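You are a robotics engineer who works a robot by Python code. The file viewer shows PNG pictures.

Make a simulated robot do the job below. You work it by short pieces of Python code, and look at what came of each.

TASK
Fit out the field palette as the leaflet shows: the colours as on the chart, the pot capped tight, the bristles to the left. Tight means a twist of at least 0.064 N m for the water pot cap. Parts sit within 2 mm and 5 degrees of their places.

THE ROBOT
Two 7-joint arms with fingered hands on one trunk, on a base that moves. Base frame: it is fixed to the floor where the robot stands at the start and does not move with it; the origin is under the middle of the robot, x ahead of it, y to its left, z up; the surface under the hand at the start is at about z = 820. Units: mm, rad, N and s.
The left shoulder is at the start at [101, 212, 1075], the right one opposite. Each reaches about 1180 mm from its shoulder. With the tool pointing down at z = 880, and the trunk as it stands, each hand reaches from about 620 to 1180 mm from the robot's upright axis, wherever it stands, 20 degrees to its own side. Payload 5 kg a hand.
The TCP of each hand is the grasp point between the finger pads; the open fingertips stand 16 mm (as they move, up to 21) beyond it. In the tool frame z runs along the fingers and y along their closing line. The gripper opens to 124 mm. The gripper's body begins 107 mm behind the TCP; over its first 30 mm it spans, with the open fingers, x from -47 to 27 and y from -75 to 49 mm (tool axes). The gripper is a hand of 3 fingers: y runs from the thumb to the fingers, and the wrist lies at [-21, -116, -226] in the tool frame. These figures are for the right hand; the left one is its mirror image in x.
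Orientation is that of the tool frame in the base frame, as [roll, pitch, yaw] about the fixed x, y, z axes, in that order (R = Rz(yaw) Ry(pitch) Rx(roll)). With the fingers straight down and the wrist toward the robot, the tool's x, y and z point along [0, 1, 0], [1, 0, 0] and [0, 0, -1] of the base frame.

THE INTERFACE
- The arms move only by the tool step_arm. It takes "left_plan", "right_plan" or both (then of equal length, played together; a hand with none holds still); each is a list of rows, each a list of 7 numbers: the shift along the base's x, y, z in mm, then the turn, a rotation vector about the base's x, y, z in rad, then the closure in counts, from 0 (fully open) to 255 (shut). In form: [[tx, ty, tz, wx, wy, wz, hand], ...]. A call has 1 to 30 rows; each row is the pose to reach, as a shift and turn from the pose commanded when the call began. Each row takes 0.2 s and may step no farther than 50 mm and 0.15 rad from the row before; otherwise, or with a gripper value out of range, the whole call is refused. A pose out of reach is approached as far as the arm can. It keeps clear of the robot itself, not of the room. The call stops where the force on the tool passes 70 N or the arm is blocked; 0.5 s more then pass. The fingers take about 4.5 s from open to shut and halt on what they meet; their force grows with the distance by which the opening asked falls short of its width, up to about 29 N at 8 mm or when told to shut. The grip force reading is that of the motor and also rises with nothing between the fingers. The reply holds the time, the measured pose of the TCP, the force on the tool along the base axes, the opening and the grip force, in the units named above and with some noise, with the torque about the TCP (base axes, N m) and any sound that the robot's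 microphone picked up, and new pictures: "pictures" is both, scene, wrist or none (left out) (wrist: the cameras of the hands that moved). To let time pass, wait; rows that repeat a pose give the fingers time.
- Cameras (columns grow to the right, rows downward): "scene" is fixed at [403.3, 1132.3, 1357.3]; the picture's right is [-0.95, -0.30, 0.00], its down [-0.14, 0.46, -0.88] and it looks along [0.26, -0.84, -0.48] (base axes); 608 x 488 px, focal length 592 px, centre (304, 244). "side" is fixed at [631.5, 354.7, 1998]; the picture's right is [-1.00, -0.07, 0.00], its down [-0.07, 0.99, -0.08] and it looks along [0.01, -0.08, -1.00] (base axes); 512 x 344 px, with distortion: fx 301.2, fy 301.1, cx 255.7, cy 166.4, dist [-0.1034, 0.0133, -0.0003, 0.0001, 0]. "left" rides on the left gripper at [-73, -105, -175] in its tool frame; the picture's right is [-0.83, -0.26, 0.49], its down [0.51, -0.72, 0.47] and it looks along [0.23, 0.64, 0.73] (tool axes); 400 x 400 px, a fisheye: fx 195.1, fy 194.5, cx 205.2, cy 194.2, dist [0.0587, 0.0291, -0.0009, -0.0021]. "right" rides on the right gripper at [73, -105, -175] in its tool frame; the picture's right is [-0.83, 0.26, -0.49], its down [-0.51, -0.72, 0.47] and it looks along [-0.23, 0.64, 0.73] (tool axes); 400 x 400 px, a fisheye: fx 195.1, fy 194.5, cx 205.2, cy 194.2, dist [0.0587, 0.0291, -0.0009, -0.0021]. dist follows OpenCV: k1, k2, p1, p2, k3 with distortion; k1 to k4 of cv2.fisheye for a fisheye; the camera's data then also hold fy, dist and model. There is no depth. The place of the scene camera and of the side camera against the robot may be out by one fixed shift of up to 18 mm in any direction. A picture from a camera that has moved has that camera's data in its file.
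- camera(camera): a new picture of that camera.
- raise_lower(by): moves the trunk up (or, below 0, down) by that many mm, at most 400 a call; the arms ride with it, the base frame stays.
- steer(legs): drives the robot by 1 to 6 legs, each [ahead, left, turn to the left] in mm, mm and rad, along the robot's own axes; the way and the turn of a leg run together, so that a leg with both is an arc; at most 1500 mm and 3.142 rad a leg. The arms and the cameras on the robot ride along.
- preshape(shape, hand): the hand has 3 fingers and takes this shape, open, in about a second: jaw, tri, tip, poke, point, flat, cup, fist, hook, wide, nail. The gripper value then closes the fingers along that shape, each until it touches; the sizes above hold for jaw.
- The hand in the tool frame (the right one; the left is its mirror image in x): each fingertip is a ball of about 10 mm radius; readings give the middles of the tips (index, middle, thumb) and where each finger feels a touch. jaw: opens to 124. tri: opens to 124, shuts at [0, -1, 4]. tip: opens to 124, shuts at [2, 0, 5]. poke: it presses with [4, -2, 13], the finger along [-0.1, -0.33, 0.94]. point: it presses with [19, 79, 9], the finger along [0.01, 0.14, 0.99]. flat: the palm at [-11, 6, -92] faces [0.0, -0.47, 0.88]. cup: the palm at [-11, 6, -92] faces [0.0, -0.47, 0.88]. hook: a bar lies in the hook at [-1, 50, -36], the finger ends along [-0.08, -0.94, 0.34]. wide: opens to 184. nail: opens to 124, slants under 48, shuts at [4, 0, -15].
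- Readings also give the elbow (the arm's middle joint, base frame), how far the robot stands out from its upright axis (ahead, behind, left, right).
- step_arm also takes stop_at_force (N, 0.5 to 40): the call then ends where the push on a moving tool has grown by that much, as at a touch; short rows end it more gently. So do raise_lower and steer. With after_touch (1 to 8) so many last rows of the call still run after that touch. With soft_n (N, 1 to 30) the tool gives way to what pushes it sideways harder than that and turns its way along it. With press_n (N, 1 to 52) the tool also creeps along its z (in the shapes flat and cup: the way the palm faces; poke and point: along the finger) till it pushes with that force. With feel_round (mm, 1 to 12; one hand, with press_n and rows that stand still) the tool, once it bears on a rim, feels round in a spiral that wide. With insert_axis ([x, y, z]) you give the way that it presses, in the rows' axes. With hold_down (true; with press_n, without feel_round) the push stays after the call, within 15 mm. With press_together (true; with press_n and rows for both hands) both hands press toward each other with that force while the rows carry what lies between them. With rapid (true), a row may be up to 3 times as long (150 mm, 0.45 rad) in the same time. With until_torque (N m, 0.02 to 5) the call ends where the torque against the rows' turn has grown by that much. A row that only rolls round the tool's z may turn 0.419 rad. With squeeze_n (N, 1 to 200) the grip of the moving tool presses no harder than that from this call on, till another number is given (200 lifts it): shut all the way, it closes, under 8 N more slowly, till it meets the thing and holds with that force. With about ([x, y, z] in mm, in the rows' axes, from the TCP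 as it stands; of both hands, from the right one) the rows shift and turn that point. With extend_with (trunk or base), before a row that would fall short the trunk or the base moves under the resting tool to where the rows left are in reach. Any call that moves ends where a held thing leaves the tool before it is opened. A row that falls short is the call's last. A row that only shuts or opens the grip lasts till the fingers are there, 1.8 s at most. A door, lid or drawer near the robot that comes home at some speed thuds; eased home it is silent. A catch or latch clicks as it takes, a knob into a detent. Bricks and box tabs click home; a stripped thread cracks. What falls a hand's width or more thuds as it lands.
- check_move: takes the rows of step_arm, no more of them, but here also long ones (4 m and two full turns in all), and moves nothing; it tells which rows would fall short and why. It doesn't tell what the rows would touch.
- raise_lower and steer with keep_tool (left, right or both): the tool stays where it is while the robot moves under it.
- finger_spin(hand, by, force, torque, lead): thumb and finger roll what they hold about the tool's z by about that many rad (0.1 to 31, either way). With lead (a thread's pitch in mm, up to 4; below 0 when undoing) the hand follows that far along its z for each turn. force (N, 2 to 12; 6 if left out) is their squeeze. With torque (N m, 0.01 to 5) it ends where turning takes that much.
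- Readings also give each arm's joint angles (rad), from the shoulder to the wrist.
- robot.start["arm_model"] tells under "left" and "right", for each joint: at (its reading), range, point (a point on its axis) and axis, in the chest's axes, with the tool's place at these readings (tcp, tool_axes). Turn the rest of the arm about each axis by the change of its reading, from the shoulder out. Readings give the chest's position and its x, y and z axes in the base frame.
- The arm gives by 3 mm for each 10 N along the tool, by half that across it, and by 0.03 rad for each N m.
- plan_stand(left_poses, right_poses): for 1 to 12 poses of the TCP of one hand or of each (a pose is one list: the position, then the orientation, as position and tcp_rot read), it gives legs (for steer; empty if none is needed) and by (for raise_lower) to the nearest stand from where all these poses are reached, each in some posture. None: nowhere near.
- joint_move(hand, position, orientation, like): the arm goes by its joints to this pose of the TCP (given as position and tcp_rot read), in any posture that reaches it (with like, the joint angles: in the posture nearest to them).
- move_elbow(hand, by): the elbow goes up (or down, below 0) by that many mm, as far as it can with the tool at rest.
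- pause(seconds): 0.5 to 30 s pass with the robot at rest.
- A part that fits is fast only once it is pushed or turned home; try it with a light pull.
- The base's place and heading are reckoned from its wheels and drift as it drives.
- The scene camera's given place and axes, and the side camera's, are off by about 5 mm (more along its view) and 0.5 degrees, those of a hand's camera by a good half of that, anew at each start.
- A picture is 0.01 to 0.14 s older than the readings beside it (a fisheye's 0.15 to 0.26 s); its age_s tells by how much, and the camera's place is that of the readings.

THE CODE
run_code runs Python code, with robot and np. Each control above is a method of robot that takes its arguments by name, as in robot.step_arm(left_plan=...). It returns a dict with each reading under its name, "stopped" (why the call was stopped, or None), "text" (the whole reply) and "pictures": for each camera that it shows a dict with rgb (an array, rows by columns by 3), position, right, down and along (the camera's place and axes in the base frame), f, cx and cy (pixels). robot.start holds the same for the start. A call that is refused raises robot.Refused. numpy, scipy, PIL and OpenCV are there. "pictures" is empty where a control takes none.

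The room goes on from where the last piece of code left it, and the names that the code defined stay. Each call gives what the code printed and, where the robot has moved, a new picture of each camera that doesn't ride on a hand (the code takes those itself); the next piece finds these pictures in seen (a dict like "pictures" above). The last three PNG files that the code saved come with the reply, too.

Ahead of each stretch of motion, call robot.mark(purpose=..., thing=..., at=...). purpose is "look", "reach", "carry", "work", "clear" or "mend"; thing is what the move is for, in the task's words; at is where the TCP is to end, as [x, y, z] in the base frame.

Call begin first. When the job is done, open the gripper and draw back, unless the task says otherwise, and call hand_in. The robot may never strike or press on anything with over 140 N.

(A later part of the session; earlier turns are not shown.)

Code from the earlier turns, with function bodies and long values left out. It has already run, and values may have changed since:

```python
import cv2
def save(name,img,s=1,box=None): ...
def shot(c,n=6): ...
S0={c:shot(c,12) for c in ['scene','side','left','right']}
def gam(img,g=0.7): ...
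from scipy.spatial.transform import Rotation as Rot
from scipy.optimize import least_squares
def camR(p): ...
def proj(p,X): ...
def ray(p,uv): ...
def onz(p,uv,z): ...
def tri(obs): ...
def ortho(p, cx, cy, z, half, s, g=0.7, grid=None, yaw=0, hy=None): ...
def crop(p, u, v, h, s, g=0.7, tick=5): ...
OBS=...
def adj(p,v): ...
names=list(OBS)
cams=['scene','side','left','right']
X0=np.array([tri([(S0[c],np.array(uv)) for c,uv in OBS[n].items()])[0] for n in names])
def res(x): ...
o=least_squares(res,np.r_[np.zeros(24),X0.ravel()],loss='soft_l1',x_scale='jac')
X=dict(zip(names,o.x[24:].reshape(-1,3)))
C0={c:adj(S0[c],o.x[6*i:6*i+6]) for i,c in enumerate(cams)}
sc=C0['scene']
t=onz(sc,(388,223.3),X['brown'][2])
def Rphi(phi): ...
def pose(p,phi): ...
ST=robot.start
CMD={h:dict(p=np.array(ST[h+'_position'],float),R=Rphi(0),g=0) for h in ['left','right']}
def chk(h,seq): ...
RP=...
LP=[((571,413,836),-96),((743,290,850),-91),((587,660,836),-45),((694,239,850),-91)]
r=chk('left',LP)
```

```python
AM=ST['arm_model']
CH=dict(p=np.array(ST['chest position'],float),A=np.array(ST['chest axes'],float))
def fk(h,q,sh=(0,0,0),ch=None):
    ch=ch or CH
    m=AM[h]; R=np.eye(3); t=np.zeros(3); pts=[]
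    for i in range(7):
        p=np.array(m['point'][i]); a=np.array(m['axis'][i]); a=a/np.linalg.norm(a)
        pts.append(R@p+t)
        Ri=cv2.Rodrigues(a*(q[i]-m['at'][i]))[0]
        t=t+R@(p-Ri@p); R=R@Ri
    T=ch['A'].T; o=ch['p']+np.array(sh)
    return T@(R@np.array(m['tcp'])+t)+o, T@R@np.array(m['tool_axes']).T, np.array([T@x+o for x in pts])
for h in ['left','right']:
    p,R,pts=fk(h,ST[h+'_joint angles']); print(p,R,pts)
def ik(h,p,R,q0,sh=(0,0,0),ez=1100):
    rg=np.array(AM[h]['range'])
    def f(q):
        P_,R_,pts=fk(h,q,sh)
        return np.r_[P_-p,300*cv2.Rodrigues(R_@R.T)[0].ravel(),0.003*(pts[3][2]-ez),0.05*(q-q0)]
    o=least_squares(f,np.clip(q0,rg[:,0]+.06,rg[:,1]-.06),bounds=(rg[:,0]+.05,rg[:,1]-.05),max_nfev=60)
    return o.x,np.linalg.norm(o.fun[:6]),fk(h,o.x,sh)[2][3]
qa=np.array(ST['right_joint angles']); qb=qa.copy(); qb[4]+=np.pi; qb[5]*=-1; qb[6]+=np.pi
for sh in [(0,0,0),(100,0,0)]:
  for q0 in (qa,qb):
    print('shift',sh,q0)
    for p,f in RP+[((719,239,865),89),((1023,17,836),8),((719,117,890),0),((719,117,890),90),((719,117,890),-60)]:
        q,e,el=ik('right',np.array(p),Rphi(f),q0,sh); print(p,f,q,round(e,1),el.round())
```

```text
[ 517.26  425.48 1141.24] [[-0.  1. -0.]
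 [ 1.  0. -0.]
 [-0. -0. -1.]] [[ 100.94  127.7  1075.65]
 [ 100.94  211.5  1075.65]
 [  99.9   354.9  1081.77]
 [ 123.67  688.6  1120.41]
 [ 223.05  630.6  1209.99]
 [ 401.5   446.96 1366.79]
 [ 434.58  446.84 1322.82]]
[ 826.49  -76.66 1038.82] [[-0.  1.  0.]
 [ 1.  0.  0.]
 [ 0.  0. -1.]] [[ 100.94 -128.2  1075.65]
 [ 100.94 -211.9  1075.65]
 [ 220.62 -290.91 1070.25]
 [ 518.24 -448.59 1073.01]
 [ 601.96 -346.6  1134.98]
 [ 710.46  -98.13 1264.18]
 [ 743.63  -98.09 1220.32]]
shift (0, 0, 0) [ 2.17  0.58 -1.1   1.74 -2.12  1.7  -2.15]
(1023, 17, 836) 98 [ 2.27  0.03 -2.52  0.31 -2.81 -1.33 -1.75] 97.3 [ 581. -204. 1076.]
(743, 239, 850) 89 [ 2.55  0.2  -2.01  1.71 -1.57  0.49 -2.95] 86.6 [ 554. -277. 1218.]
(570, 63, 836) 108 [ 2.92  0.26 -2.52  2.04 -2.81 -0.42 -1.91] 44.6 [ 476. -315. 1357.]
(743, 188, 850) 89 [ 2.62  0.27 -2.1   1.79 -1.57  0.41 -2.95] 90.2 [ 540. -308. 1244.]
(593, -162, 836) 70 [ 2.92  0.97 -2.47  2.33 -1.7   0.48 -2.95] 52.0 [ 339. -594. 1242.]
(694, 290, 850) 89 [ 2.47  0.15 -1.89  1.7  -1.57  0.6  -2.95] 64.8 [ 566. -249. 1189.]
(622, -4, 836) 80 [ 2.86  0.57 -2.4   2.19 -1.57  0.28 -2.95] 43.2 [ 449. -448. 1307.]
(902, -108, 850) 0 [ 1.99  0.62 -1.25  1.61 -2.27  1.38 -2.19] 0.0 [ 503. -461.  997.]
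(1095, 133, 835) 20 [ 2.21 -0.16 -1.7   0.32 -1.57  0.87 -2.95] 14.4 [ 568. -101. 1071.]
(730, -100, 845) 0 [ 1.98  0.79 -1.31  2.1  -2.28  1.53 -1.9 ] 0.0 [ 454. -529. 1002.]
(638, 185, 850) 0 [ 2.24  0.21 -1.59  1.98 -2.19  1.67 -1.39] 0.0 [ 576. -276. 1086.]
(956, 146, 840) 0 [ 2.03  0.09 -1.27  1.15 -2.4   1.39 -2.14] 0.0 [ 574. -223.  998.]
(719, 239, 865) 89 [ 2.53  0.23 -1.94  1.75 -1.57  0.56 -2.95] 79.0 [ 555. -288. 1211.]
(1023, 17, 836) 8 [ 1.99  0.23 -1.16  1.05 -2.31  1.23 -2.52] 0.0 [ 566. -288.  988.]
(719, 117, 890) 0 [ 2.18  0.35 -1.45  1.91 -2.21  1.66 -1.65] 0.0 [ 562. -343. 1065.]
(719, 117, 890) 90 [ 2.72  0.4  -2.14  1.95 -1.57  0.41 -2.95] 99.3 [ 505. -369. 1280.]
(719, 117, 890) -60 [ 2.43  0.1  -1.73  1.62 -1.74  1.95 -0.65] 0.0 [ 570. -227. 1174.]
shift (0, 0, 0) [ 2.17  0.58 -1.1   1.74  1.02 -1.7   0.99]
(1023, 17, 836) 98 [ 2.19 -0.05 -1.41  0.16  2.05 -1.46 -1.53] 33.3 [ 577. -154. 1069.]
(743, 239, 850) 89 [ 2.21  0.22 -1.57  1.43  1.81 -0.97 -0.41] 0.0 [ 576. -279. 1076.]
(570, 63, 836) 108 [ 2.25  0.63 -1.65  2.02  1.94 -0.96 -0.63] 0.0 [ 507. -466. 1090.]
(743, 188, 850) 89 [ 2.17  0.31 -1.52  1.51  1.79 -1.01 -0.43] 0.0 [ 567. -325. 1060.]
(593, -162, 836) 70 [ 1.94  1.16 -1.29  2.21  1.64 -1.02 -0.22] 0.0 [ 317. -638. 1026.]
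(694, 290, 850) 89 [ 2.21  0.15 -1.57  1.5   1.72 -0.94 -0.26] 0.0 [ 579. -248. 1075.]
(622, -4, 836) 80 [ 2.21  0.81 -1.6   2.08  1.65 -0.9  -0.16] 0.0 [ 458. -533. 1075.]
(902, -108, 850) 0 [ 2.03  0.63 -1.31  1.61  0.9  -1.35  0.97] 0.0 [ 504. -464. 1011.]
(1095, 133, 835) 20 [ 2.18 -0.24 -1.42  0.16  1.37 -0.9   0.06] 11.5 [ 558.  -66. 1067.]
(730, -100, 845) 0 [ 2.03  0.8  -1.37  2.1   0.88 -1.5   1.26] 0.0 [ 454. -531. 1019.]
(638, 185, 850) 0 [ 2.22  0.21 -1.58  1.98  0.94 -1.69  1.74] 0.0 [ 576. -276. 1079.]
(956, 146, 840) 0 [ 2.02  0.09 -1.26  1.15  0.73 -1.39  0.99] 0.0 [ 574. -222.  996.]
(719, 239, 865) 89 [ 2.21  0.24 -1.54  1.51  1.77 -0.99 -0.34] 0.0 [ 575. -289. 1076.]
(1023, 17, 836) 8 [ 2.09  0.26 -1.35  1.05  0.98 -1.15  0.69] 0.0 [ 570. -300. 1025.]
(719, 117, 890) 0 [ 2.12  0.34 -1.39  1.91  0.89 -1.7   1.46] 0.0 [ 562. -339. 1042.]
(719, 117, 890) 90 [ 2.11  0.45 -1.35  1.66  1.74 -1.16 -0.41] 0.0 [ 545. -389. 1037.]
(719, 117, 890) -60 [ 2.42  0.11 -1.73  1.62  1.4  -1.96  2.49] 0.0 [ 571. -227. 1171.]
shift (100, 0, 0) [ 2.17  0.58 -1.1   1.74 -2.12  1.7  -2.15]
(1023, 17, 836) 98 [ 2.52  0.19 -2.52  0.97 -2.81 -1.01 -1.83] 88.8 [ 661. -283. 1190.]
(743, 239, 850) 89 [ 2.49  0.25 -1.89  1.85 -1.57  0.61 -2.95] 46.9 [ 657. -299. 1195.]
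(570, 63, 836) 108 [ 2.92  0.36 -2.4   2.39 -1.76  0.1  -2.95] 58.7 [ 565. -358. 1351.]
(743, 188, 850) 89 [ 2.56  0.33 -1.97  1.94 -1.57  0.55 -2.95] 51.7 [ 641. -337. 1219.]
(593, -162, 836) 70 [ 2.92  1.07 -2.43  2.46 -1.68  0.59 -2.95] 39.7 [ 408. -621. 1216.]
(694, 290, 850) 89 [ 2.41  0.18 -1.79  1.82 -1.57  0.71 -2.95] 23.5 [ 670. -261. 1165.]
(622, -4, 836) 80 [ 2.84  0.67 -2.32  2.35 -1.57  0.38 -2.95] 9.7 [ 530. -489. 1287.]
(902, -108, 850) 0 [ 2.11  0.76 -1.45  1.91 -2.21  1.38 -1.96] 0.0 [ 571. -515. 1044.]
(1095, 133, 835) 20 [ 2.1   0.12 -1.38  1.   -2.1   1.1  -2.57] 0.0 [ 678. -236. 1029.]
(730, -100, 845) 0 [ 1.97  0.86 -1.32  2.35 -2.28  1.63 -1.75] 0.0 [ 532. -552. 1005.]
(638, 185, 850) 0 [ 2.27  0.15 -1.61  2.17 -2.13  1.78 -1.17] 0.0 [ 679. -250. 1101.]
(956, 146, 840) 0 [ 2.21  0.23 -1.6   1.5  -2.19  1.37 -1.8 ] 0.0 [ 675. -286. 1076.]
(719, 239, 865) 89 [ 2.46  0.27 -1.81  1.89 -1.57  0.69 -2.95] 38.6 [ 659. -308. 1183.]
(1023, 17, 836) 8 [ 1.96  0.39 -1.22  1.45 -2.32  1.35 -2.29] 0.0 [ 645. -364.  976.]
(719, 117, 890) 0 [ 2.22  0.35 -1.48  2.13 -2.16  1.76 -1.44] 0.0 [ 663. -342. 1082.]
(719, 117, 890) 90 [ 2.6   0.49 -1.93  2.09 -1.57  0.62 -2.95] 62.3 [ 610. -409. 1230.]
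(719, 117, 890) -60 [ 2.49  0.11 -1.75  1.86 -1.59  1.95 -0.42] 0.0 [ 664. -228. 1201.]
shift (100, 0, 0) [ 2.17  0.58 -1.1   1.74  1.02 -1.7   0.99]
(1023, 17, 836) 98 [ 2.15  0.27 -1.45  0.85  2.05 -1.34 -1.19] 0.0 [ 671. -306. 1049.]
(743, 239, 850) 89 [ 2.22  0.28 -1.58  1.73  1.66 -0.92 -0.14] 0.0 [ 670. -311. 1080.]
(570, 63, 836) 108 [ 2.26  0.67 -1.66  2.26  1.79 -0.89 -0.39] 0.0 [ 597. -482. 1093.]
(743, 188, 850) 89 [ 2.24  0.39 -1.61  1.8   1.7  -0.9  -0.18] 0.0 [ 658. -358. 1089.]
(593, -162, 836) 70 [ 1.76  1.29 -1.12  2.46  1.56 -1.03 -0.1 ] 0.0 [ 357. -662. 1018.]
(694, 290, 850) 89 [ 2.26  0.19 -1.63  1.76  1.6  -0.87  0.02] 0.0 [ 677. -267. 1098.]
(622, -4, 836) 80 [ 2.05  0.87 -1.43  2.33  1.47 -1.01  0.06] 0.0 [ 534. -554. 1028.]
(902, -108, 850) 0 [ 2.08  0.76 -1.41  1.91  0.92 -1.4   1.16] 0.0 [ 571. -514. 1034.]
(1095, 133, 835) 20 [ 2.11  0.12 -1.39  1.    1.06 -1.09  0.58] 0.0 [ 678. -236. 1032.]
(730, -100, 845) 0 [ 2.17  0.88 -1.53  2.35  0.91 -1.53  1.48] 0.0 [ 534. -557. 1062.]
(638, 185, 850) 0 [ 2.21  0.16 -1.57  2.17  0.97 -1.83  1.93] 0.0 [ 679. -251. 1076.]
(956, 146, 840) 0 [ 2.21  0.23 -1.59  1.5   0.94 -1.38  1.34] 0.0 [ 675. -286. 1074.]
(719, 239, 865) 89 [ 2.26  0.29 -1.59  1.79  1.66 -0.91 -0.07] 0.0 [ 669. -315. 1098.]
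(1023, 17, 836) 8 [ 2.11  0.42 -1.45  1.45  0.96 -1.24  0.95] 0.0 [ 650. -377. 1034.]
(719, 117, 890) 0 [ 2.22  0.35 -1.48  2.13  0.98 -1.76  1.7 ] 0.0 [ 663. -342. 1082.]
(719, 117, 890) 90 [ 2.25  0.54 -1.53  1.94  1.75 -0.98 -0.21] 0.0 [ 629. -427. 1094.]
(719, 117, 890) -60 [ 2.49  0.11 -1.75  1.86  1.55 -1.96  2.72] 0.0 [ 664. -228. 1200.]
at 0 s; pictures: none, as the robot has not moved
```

```python
ql=np.array(ST['left_joint angles']); ok=True
for p,f in LP+[((587,660,900),-45)]:
    q,e,el=ik('left',np.array(p),Rphi(f),ql,(100,0,0)); print(p,f,q,round(e,1),el.round()); ok&=e<1
print('leg foot',onz(C0['scene'],(397,400),0))
def rd(r,hs=('left','right')):
    print('t',r.get('clock'),'stopped:',r['stopped'])
    for h in hs:
        print(h,r[h+'_position'],r[h+'_tcp_rot'],'F',r[h+'_wrist_force'],'T',r[h+'_torque'],'gap',r[h+'_finger_gap'],'gf',r[h+'_gripper_force'],'tips',r[h+'_fingertips'],'q',r[h+'_joint angles'])
    for k in r:
        if k not in ST: print('  ',k,':',r[k])
if ok:
    robot.mark(purpose='reach',thing='yellow pan',at=[618,425,1142])
    r=robot.steer(legs=[[100,0,0]]); print(r['text']); LAST=r
    S1={c:shot(c,8) for c in ['left','right']}
    save('a.png',np.hstack([gam(S1['left']['rgb'],.55),gam(S1['right']['rgb'],.55)]),2)
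```

```text
(571, 413, 836) -96 [ 0.07  1.41  0.63  2.12  2.09 -1.46 -1.22] 0.0 [ 195.  687. 1012.]
(743, 290, 850) -91 [ 1.59  1.12 -0.79  1.89  1.9  -1.45 -0.91] 0.0 [403. 632. 962.]
(587, 660, 836) -45 [ 0.    1.13  0.98  1.79  1.78 -1.51 -0.87] 0.0 [112. 657. 922.]
(694, 239, 850) -91 [ 2.08  1.24 -1.42  2.06  2.02 -1.16 -0.86] 0.0 [ 390.  652. 1057.]
(587, 660, 900) -45 [ 0.11  1.16  1.01  1.78  1.79 -1.63 -0.79] 0.0 [136. 663. 926.]
leg foot [ 560.63 -336.28    0.  ]
clock: 1.8
left_position: [613.9, 427.7, 1141.1]
left_tcp_rot: [3.141, 0.001, 1.574]
left_wrist_force: [-0.9, -0.1, 0.4]
left_torque: [0.04, -0.02, 0.03]
left_finger_gap: 123.6
left_gripper_force: 0.0
left_shape: jaw
left_fingertips: [[-9.5, 70.8, 4.0], [15.9, 70.7, 5.2], [0.7, -71.6, 1.4]]
left_joint angles: [0.815, 1.614, 0.574, 2.206, 1.663, -1.63, 0.66]
left_elbow: [221.7, 690.3, 1121.0]
right_position: [925.6, -73.8, 1039.7]
right_tcp_rot: [3.141, 0.0, 1.572]
right_wrist_force: [-0.2, 0.8, -0.6]
right_torque: [0.0, -0.02, 0.04]
right_finger_gap: 123.9
right_gripper_force: 0.1
right_shape: jaw
right_fingertips: [[9.3, 70.8, 3.9], [-15.5, 71.7, 4.9], [0.1, -71.9, 0.7]]
right_joint angles: [2.166, 0.581, -1.101, 1.74, -2.121, 1.696, -2.155]
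right_elbow: [617.6, -447.7, 1073.8]
trunk travel left (down, up): [-264.0, 300.0]
robot x, y, heading: [94.0, -1.8, 0.002]
stands out: [922.0, 299.0, 771.0, 540.0]
chest position: [183.2, 0.1, 1087.5]
chest axes: [[0.8023, 0.0014, -0.5969], [-0.0018, 1.0, 0.0], [0.5969, 0.0011, 0.8023]]
at 2 s; pictures: scene, side, a.png
```

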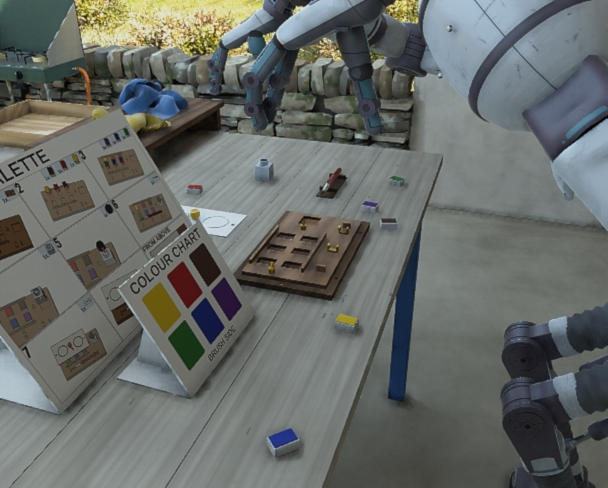

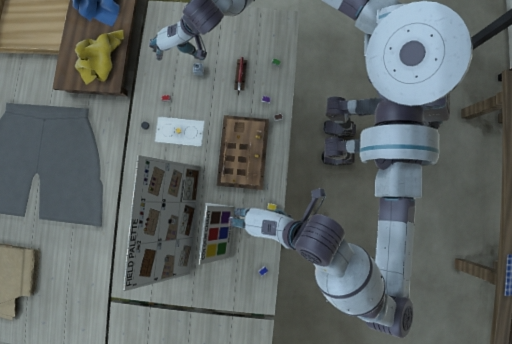

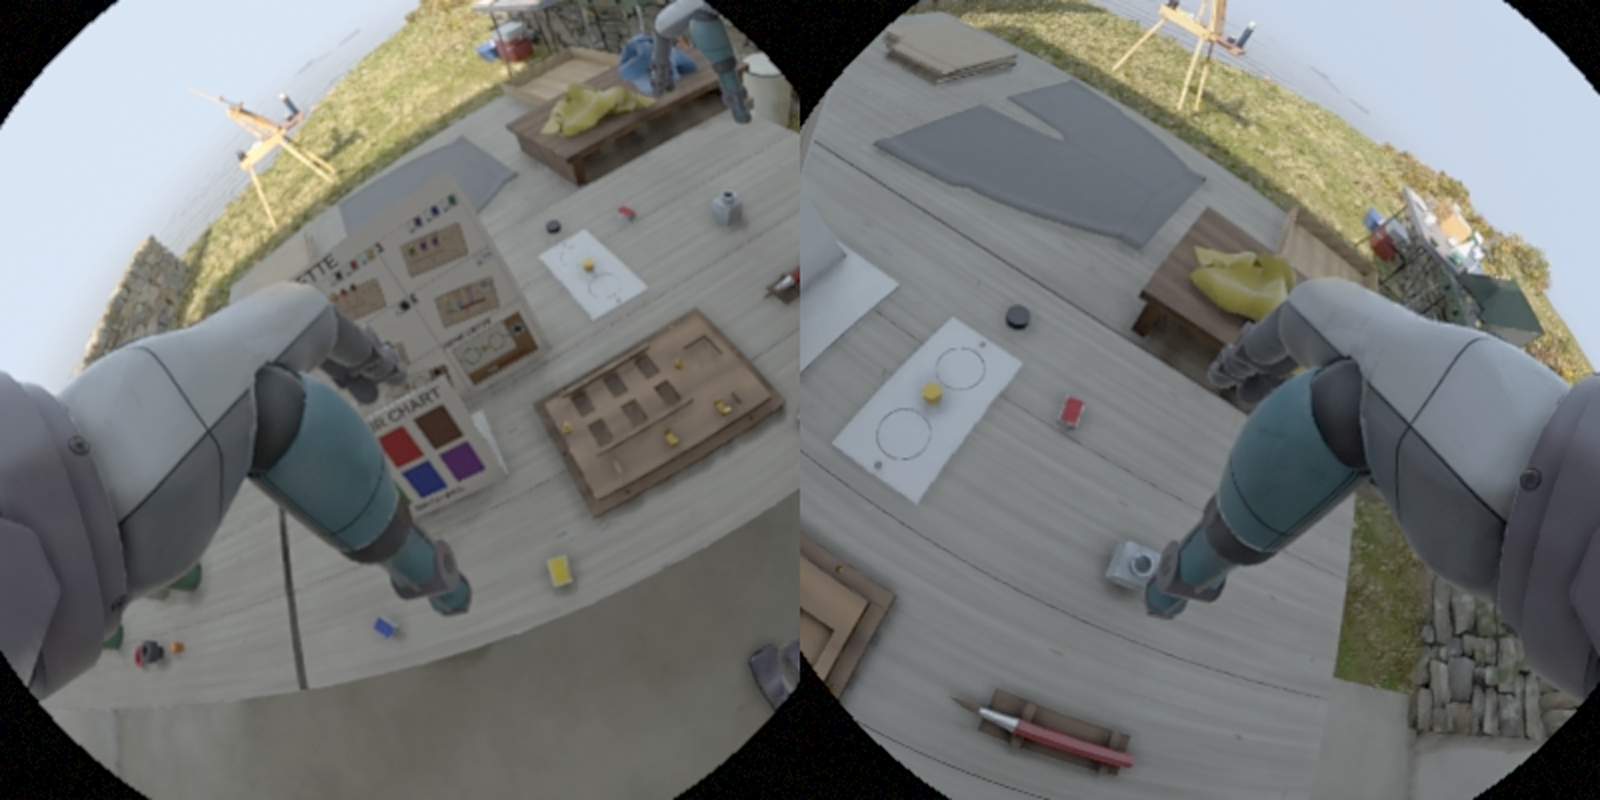

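```python
for c in ['left','right']:
    for i in range(5):
        r=robot.camera(camera=c); p=r['pictures'][c]; print(c,p['position'],np.array(p['right'])*100,np.array(p['along'])*100)
    print(S1[c]['position']-S0[c]['position'])
print(r['text'])
print(np.std(robot.camera(camera='left')['pictures']['left']['rgb']-S1['left']['f32']))
```

```text
left [ 508.9  352.8 1315.1] [-25.93 -83.12 -49.18] [ 64.04  23.32 -73.18]
left [ 508.9  352.8 1315.1] [-25.93 -83.12 -49.18] [ 64.04  23.32 -73.18]
left [ 508.9  352.8 1315.1] [-25.93 -83.12 -49.18] [ 64.04  23.32 -73.18]
left [ 508.9  352.8 1315.1] [-25.93 -83.12 -49.18] [ 64.04  23.32 -73.18]
left [ 508.9  352.8 1315.1] [-25.93 -83.12 -49.18] [ 64.04  23.32 -73.18]
[96.2  0.8 -0.4]
right [ 820.3   -0.5 1214.2] [ 26.21 -82.97  49.28] [ 64.22 -23.12 -73.08]
right [ 820.3   -0.5 1214.2] [ 26.21 -82.97  49.28] [ 64.22 -23.12 -73.08]
right [ 820.3   -0.5 1214.2] [ 26.21 -82.97  49.28] [ 64.22 -23.12 -73.08]
right [ 820.3   -0.5 1214.2] [ 26.21 -82.97  49.28] [ 64.22 -23.12 -73.08]
right [ 820.3   -0.5 1214.2] [ 26.21 -82.97  49.28] [ 64.22 -23.12 -73.08]
[98.8  0.7 -0. ]
taken
2.8298204
at 2 s; pictures: none, as the robot has not moved
```

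```python
from scipy.spatial.transform import Slerp
CH=dict(p=np.array(LAST['chest position'],float),A=np.array(LAST['chest axes'],float))
for h in ['left','right']:
    p,R,_=fk(h,LAST[h+'_joint angles']); print(p,LAST[h+'_position'])
    CMD[h]=dict(p=(p+np.array(LAST[h+'_position']))/2,R=Rphi(0.1),g=0)
def G(mm): return float(np.clip(255*(1-mm/124.),0,255))
def path(h,pts,R=None,g=None,v=40,w=0.12,n=None,rad=40,rspan=(0,1),gspan=(0,1),nmin=2):
    c=CMD[h]; W=[c['p']]+[np.array(p,float) for p in pts]
    R=c['R'] if R is None else (Rphi(R) if np.isscalar(R) else R); g=c['g'] if g is None else g
    D=[W[0]]
    for i in range(1,len(W)-1):
        a,b,d=W[i-1],W[i],W[i+1]; la,lb=np.linalg.norm(b-a),np.linalg.norm(d-b)
        ra=min(rad,la*(.7 if i==1 else .5)); rb=min(rad,lb*(.7 if i==len(W)-2 else .5))
        p0=b+(a-b)/la*ra; p2=b+(d-b)/lb*rb
        for t in np.linspace(0,1,12): D.append((1-t)**2*p0+2*t*(1-t)*b+t*t*p2)
    D.append(W[-1]); D=np.array(D); s=np.r_[0,np.cumsum(np.linalg.norm(np.diff(D,axis=0),axis=1)+1e-9)]
    rv=Rot.from_matrix(R@c['R'].T).as_rotvec()
    if n is None:
        n=int(np.ceil(1.25*max(s[-1]/v,np.linalg.norm(rv)/w/(rspan[1]-rspan[0]))))
        n=max(n,nmin,int(abs(g-c['g'])/255*22))
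    rows=[]
    for k in range(1,n+1):
        t=k/n; a=.2
        u=t*t/(2*a*(1-a)) if t<a else (1-(1-t)**2/(2*a*(1-a)) if t>1-a else (t-a/2)/(1-a))
        p=np.array([np.interp(u*s[-1],s,D[:,j]) for j in range(3)])
        ur=np.clip((u-rspan[0])/(rspan[1]-rspan[0]),0,1); ug=np.clip((t-gspan[0])/(gspan[1]-gspan[0]),0,1)
        rows.append([float(x) for x in list(p-c['p'])+list(rv*ur)+[c['g']+(g-c['g'])*ug]])
    return rows
LOG=[]
def run(plans,quiet=False,**kw):
    global LAST
    r=robot.step_arm(**{h+'_plan':rows for h,rows in plans.items()},**kw); LAST=r
    for h,rows in plans.items():
        c=CMD[h]; e=rows[-1]
        if r['stopped'] or 'press_n' in kw or 'soft_n' in kw:
            c['p']=np.array(r[h+'_position'],float)
            if np.linalg.norm(e[3:6])>1e-6: c['R']=Rot.from_euler('xyz',r[h+'_tcp_rot']).as_matrix()
        else:
            c['p']=c['p']+e[:3]; c['R']=Rot.from_rotvec(e[3:6]).as_matrix()@c['R']
        c['g']=e[6]
        LOG.append((h,c['p'].copy(),c['R'].copy(),r))
        if not quiet: print('cmd',c['p'],'fk',fk(h,r[h+'_joint angles'],ch=dict(p=np.array(r['chest position']),A=np.array(r['chest axes'])))[0],'chest',r['chest position'],'elbow',r[h+'_elbow'])
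    if not quiet: rd(r,list(plans))
    return r
def go(h,pts,R=None,g=None,kw={},**k): return run({h:path(h,pts,R,g,**k)},**kw)
SH={}
def look(tag,h,n=6,fixed=('scene',)):
    d={h:shot(h,n)}
    for c in fixed: d[c]=shot(c,n)
    d[h]['cmd']=(CMD[h]['p'].copy(),CMD[h]['R'].copy()); d[h]['rd']=LAST
    SH[tag]=d; return d
phi=-96.3; T=np.array([571.3,413.2,880])-5*Rphi(phi)[:,0]
robot.mark(purpose='reach',thing='yellow pan',at=[float(T[0]),float(T[1]),837])
r=go('left',[T],phi,G(42))
d=look('y_hover','left')
save('a.png',gam(d['left']['rgb'],.55),3)
save('b.png',crop(d['scene'],346,290,55,9,tick=10))
```

```text
[ 614.74  426.55 1141.51] [613.9, 427.7, 1141.1]
[ 925.32  -74.13 1039.3 ] [925.6, -73.8, 1039.7]
cmd [566.33 413.75 880.  ] fk [568.13 412.13 881.49] chest [184.7, -0.1, 1088.5] elbow [225.3, 663.7, 917.6]
t 5.8 stopped: None
left [567.1, 413.7, 880.0] [-3.14, 0.001, -0.112] F [0.1, 0.1, -0.5] T [0.02, 0.0, 0.01] gap 41.0 gf 0.1 tips [[-8.0, 30.3, 4.6], [14.6, 29.5, 4.3], [-0.5, -31.2, 4.3]] q [0.595, 1.206, 0.374, 2.129, 2.026, -1.747, -1.04]
   left joints allow a turn about the tool's z of : [0.873, -1.396]
at 6 s; pictures: scene, side, a.png, b.png
```

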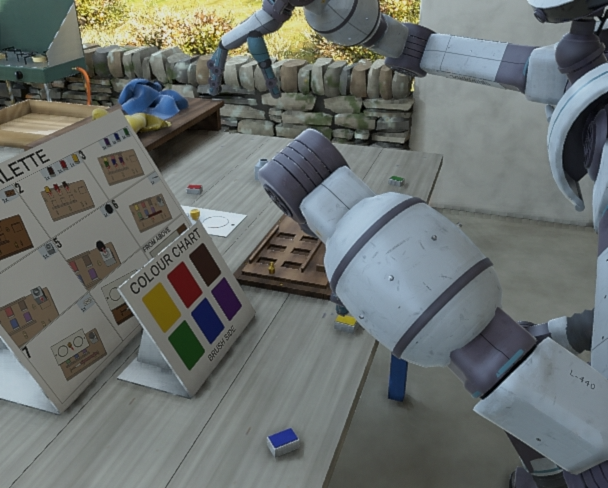

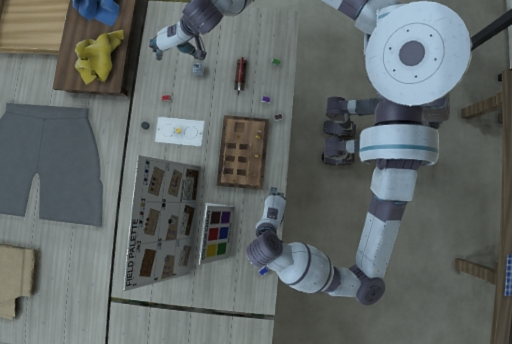

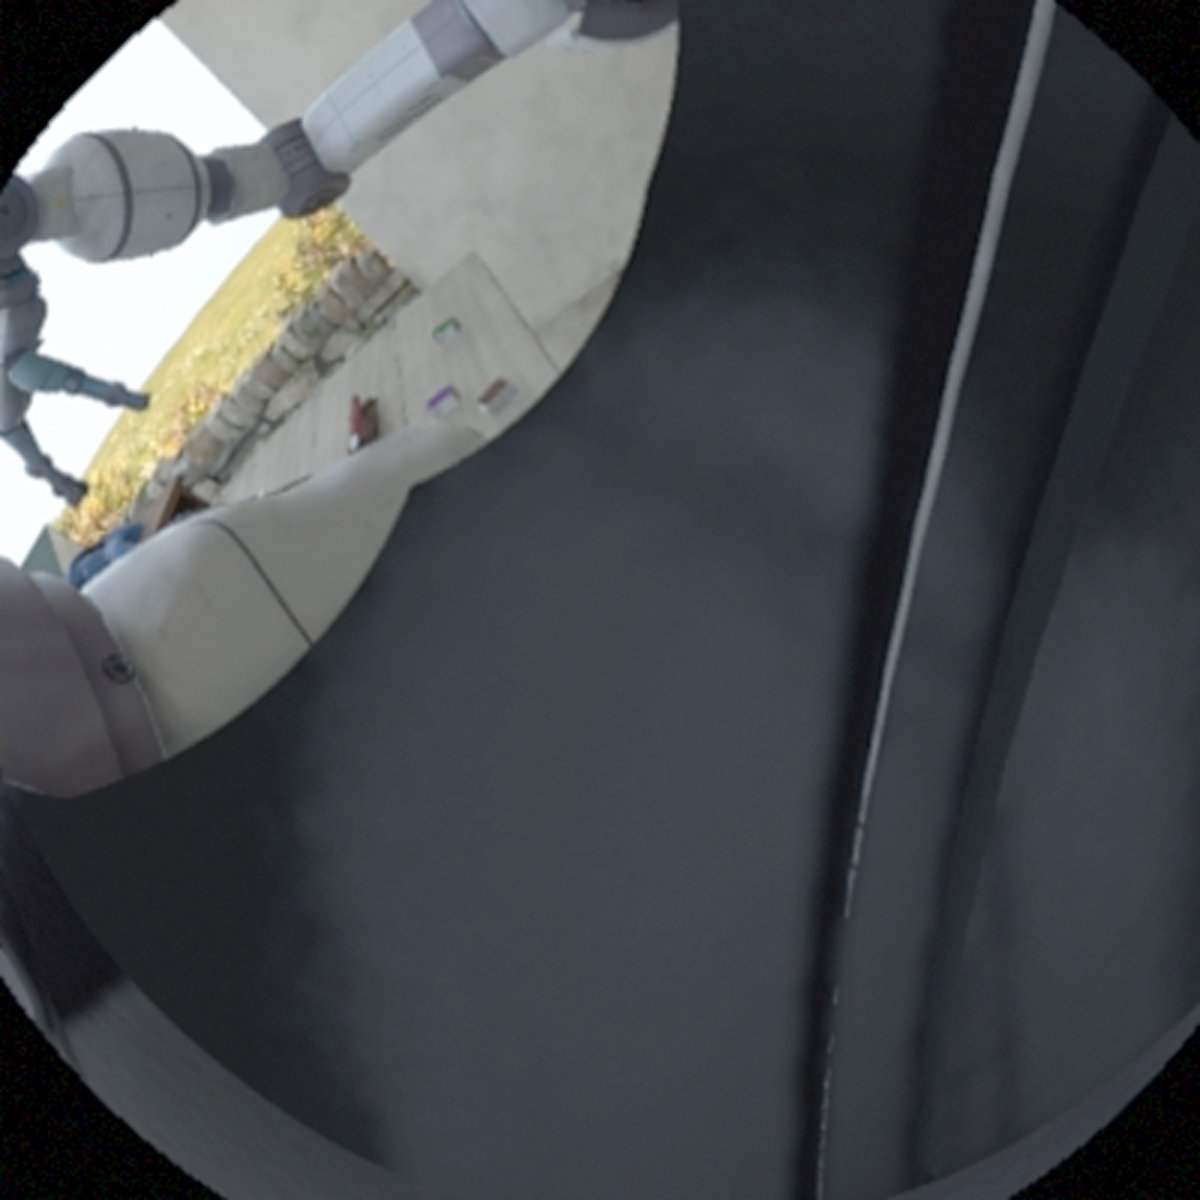

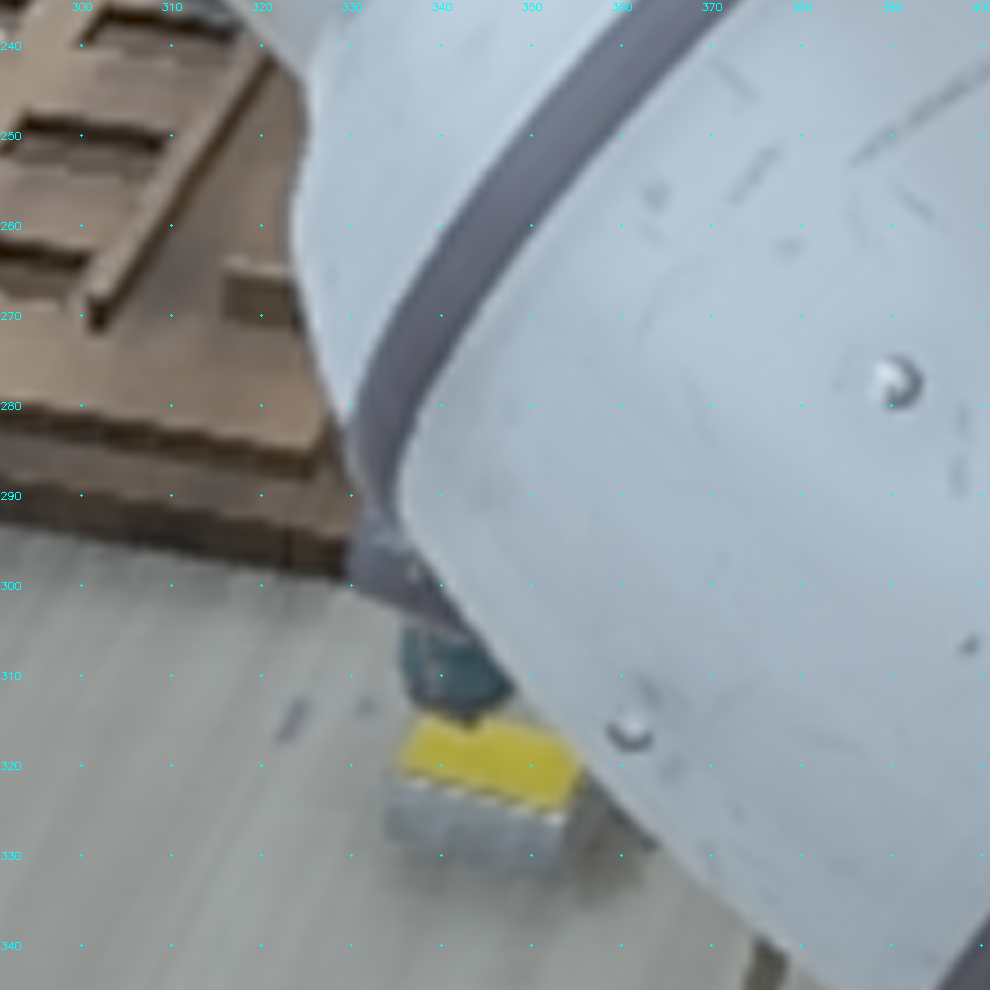

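```python
r=robot.move_elbow(hand='left',by=240); LAST=r; rd(r,['left']); print(r['left_elbow'])
d=look('y_hover','left',fixed=('scene','side'))
save('a.png',gam(d['left']['rgb'],.55),3)
save('b.png',crop(d['scene'],346,290,55,9,tick=10))
```

```text
t 10.3 stopped: None
left [567.0, 414.0, 879.7] [-3.14, 0.001, -0.112] F [0.3, -0.2, 0.0] T [0.01, -0.04, -0.01] gap 41.8 gf 0.1 tips [[-8.4, 30.7, 5.2], [14.6, 29.5, 4.3], [0.1, -32.0, 3.7]] q [-0.948, 1.48, 1.651, 2.129, 2.215, -1.403, -1.251]
   left hand out of reach, approached as far as the arm can : row 1
[189.9, 692.1, 1080.9]
at 10 s; pictures: scene, side, a.png, b.png
```

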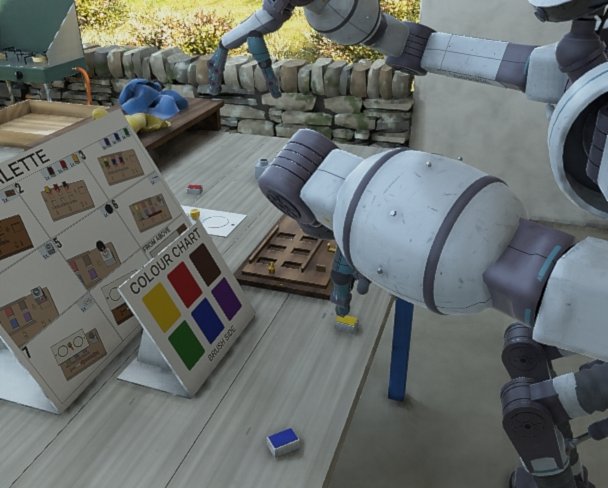

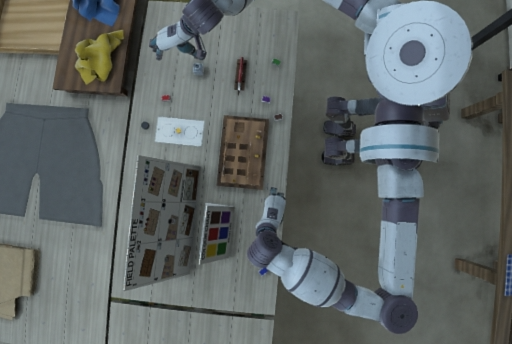

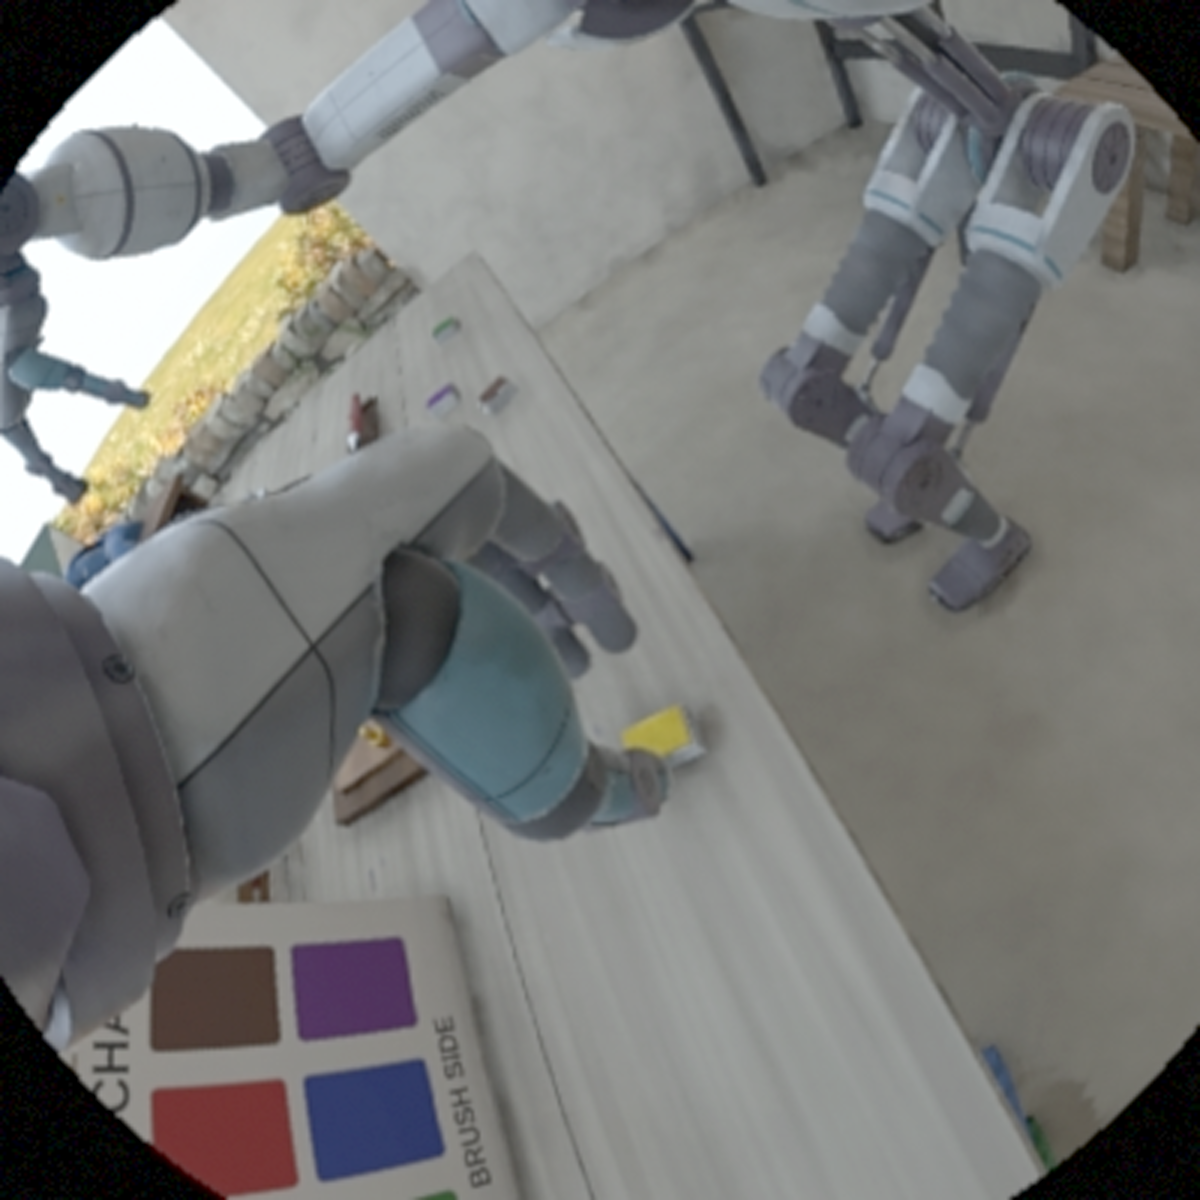

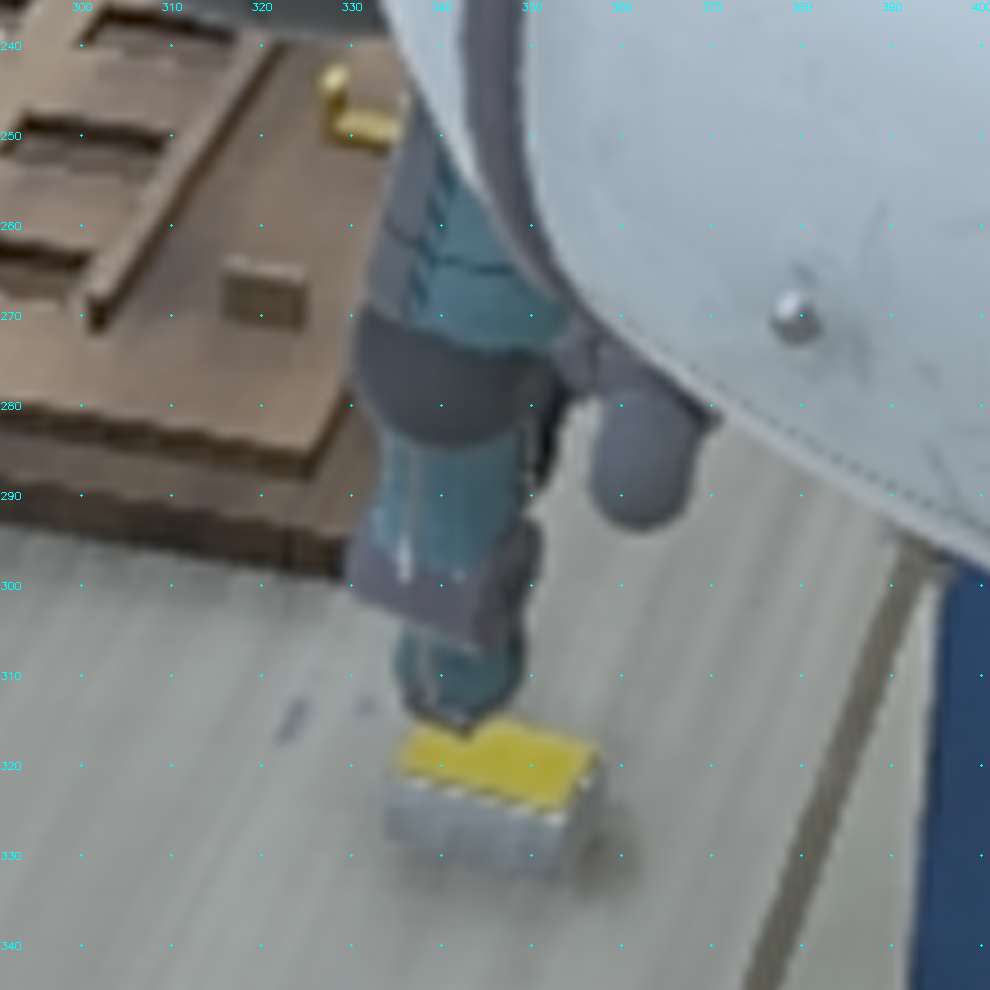

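```python
def toolpose(r,h): return np.array(r[h+'_position'],float),Rot.from_euler('xyz',r[h+'_tcp_rot']).as_matrix()
def rect(c,yaw,L,W):
    a=np.radians(yaw); u=np.array([np.cos(a),np.sin(a),0]); v=np.array([-np.sin(a),np.cos(a),0]); c=np.array(c,float)
    return np.array([c+u*L/2+v*W/2,c+u*L/2-v*W/2,c-u*L/2-v*W/2,c-u*L/2+v*W/2,c+u*L/2+v*W/2])
def ball(p,c,r):
    d=c-p['position']; d/=np.linalg.norm(d); a=np.cross(d,[0.1,0.2,1]); a/=np.linalg.norm(a); b=np.cross(d,a)
    t=np.linspace(0,2*np.pi,40)[:,None]; return c+r*(np.cos(t)*a+np.sin(t)*b)
def circ(c,r):
    t=np.linspace(0,2*np.pi,40); return np.array(c)+r*np.stack([np.cos(t),np.sin(t),0*t],1)
def over(p,X,h,s,lines=(),g=.6,tick=10,col=(255,0,255)):
    u,v=proj(p,X) if len(X)==3 else X
    im=crop(p,u,v,h,s,g,tick)
    for L in lines:
        uv=(proj(p,L)-[u-h,v-h])*s-.5
        cv2.polylines(im,[np.round(uv*16).astype(np.int32)],False,col,1,cv2.LINE_AA,4)
    return im
p,R=toolpose(LAST,'left'); tips=p+np.array(LAST['left_fingertips'])@R.T
L=d['left']; print((L['position']-p)@R, camR(L)@R*100)
for h in ['left','right']:
    p_,R_=toolpose(ST,h); print((S0[h]['position']-p_)@R_, camR(S0[h])@R_*100)
ADJ={'scene':o.x[0:6].copy(),'side':o.x[6:12].copy()}
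sc=adj(d['scene'],ADJ['scene'])
Y=rect((571.3,413.2,833),-6.3,30,20)
save('a.png',over(L,(205,235),45,11,[ball(L,t,10) for t in tips]+[Y]))
save('b.png',over(sc,(348,305),32,15,[ball(sc,t,10) for t in tips]+[Y]))
```

```text
[ -73.24 -104.16 -173.36] [[-82.99 -26.11  49.3 ]
 [ 50.72 -72.11  47.2 ]
 [ 23.23  64.17  73.09]]
[ -73.55 -105.59 -173.59] [[-82.92 -26.49  49.22]
 [ 50.91 -72.16  46.92]
 [ 23.08  63.96  73.32]]
[  75.32 -104.88 -175.86] [[-83.01  26.1  -49.27]
 [-50.61 -72.33  46.97]
 [-23.38  63.93  73.26]]
at 10 s; pictures: a.png, b.png
```

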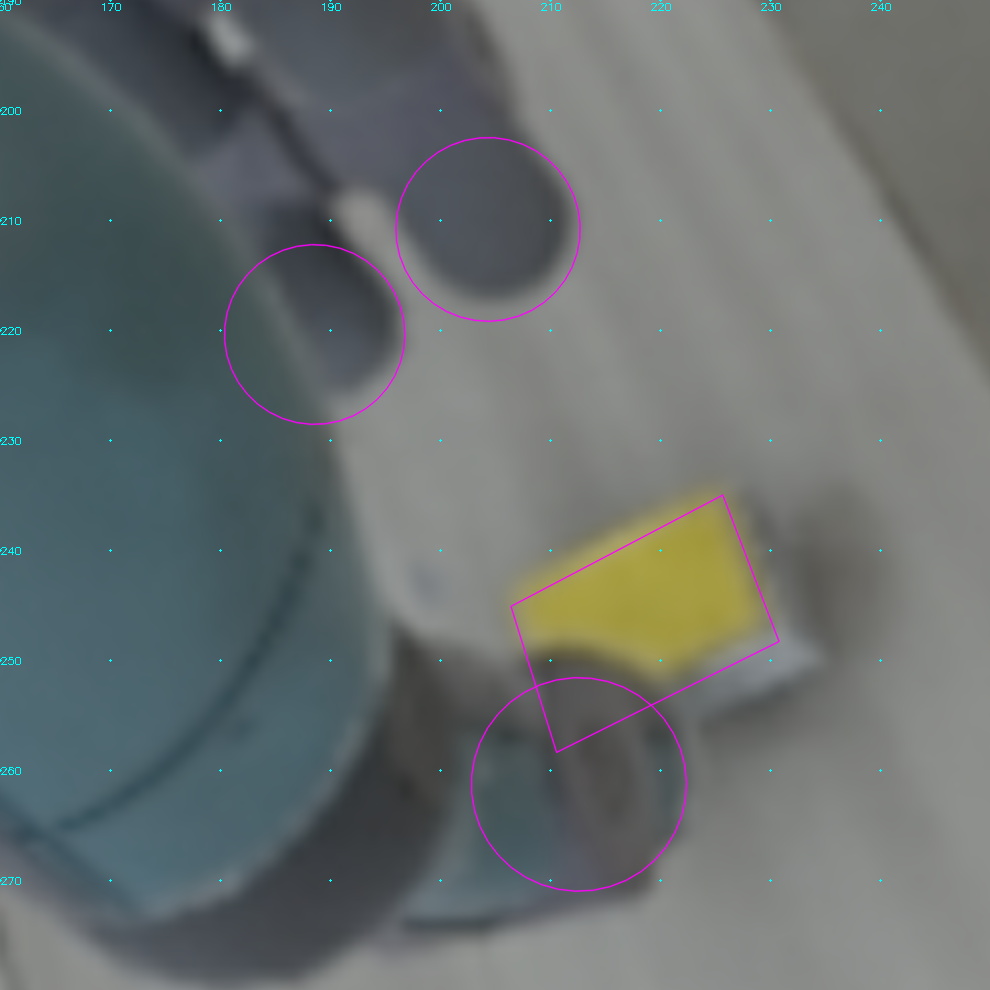

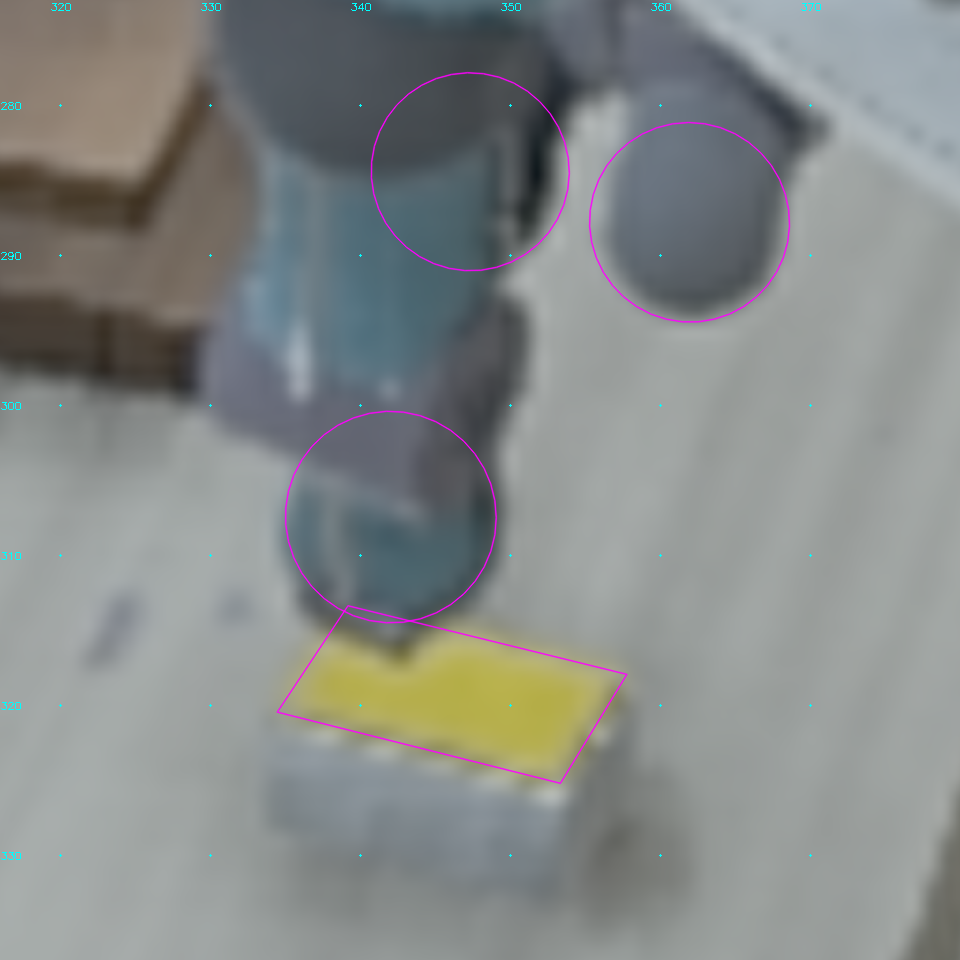

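```python
c=CMD['left']['p']
r=go('left',[[c[0]-.5,c[1],836]],v=14)
d=look('y_down','left')
def showtips(d,h,extra=(),hh=(40,28),X=None,r0=9):
    p,R=toolpose(LAST,h); tips=p+np.array(LAST[h+'_fingertips'])@R.T
    sc=adj(d['scene'],ADJ['scene']); L=d[h]; X=p-[0,0,8] if X is None else X
    return np.hstack([over(c,X,k,700/(2*k),[ball(c,t,r0) for t in tips]+list(extra))[:699,:699] for c,k in zip((L,sc),hh)])
save('a.png',showtips(d,'left',[Y]))
```

```text
cmd [565.83 413.75 836.  ] fk [566.53 416.24 836.26] chest [184.1, 2.1, 1088.5] elbow [189.7, 690.9, 1072.2]
t 11.4 stopped: None
left [565.3, 414.4, 837.2] [-3.14, 0.001, -0.112] F [1.1, 0.4, 0.0] T [0.0, 0.02, 0.02] gap 41.8 gf 0.1 tips [[-8.4, 30.7, 5.2], [14.6, 29.5, 4.3], [0.1, -32.0, 3.7]] q [-0.838, 1.475, 1.449, 2.129, 2.166, -1.346, -1.297]
   left joints allow a turn about the tool's z of : [2.269, -1.396]
at 11 s; pictures: scene, side, a.png
```

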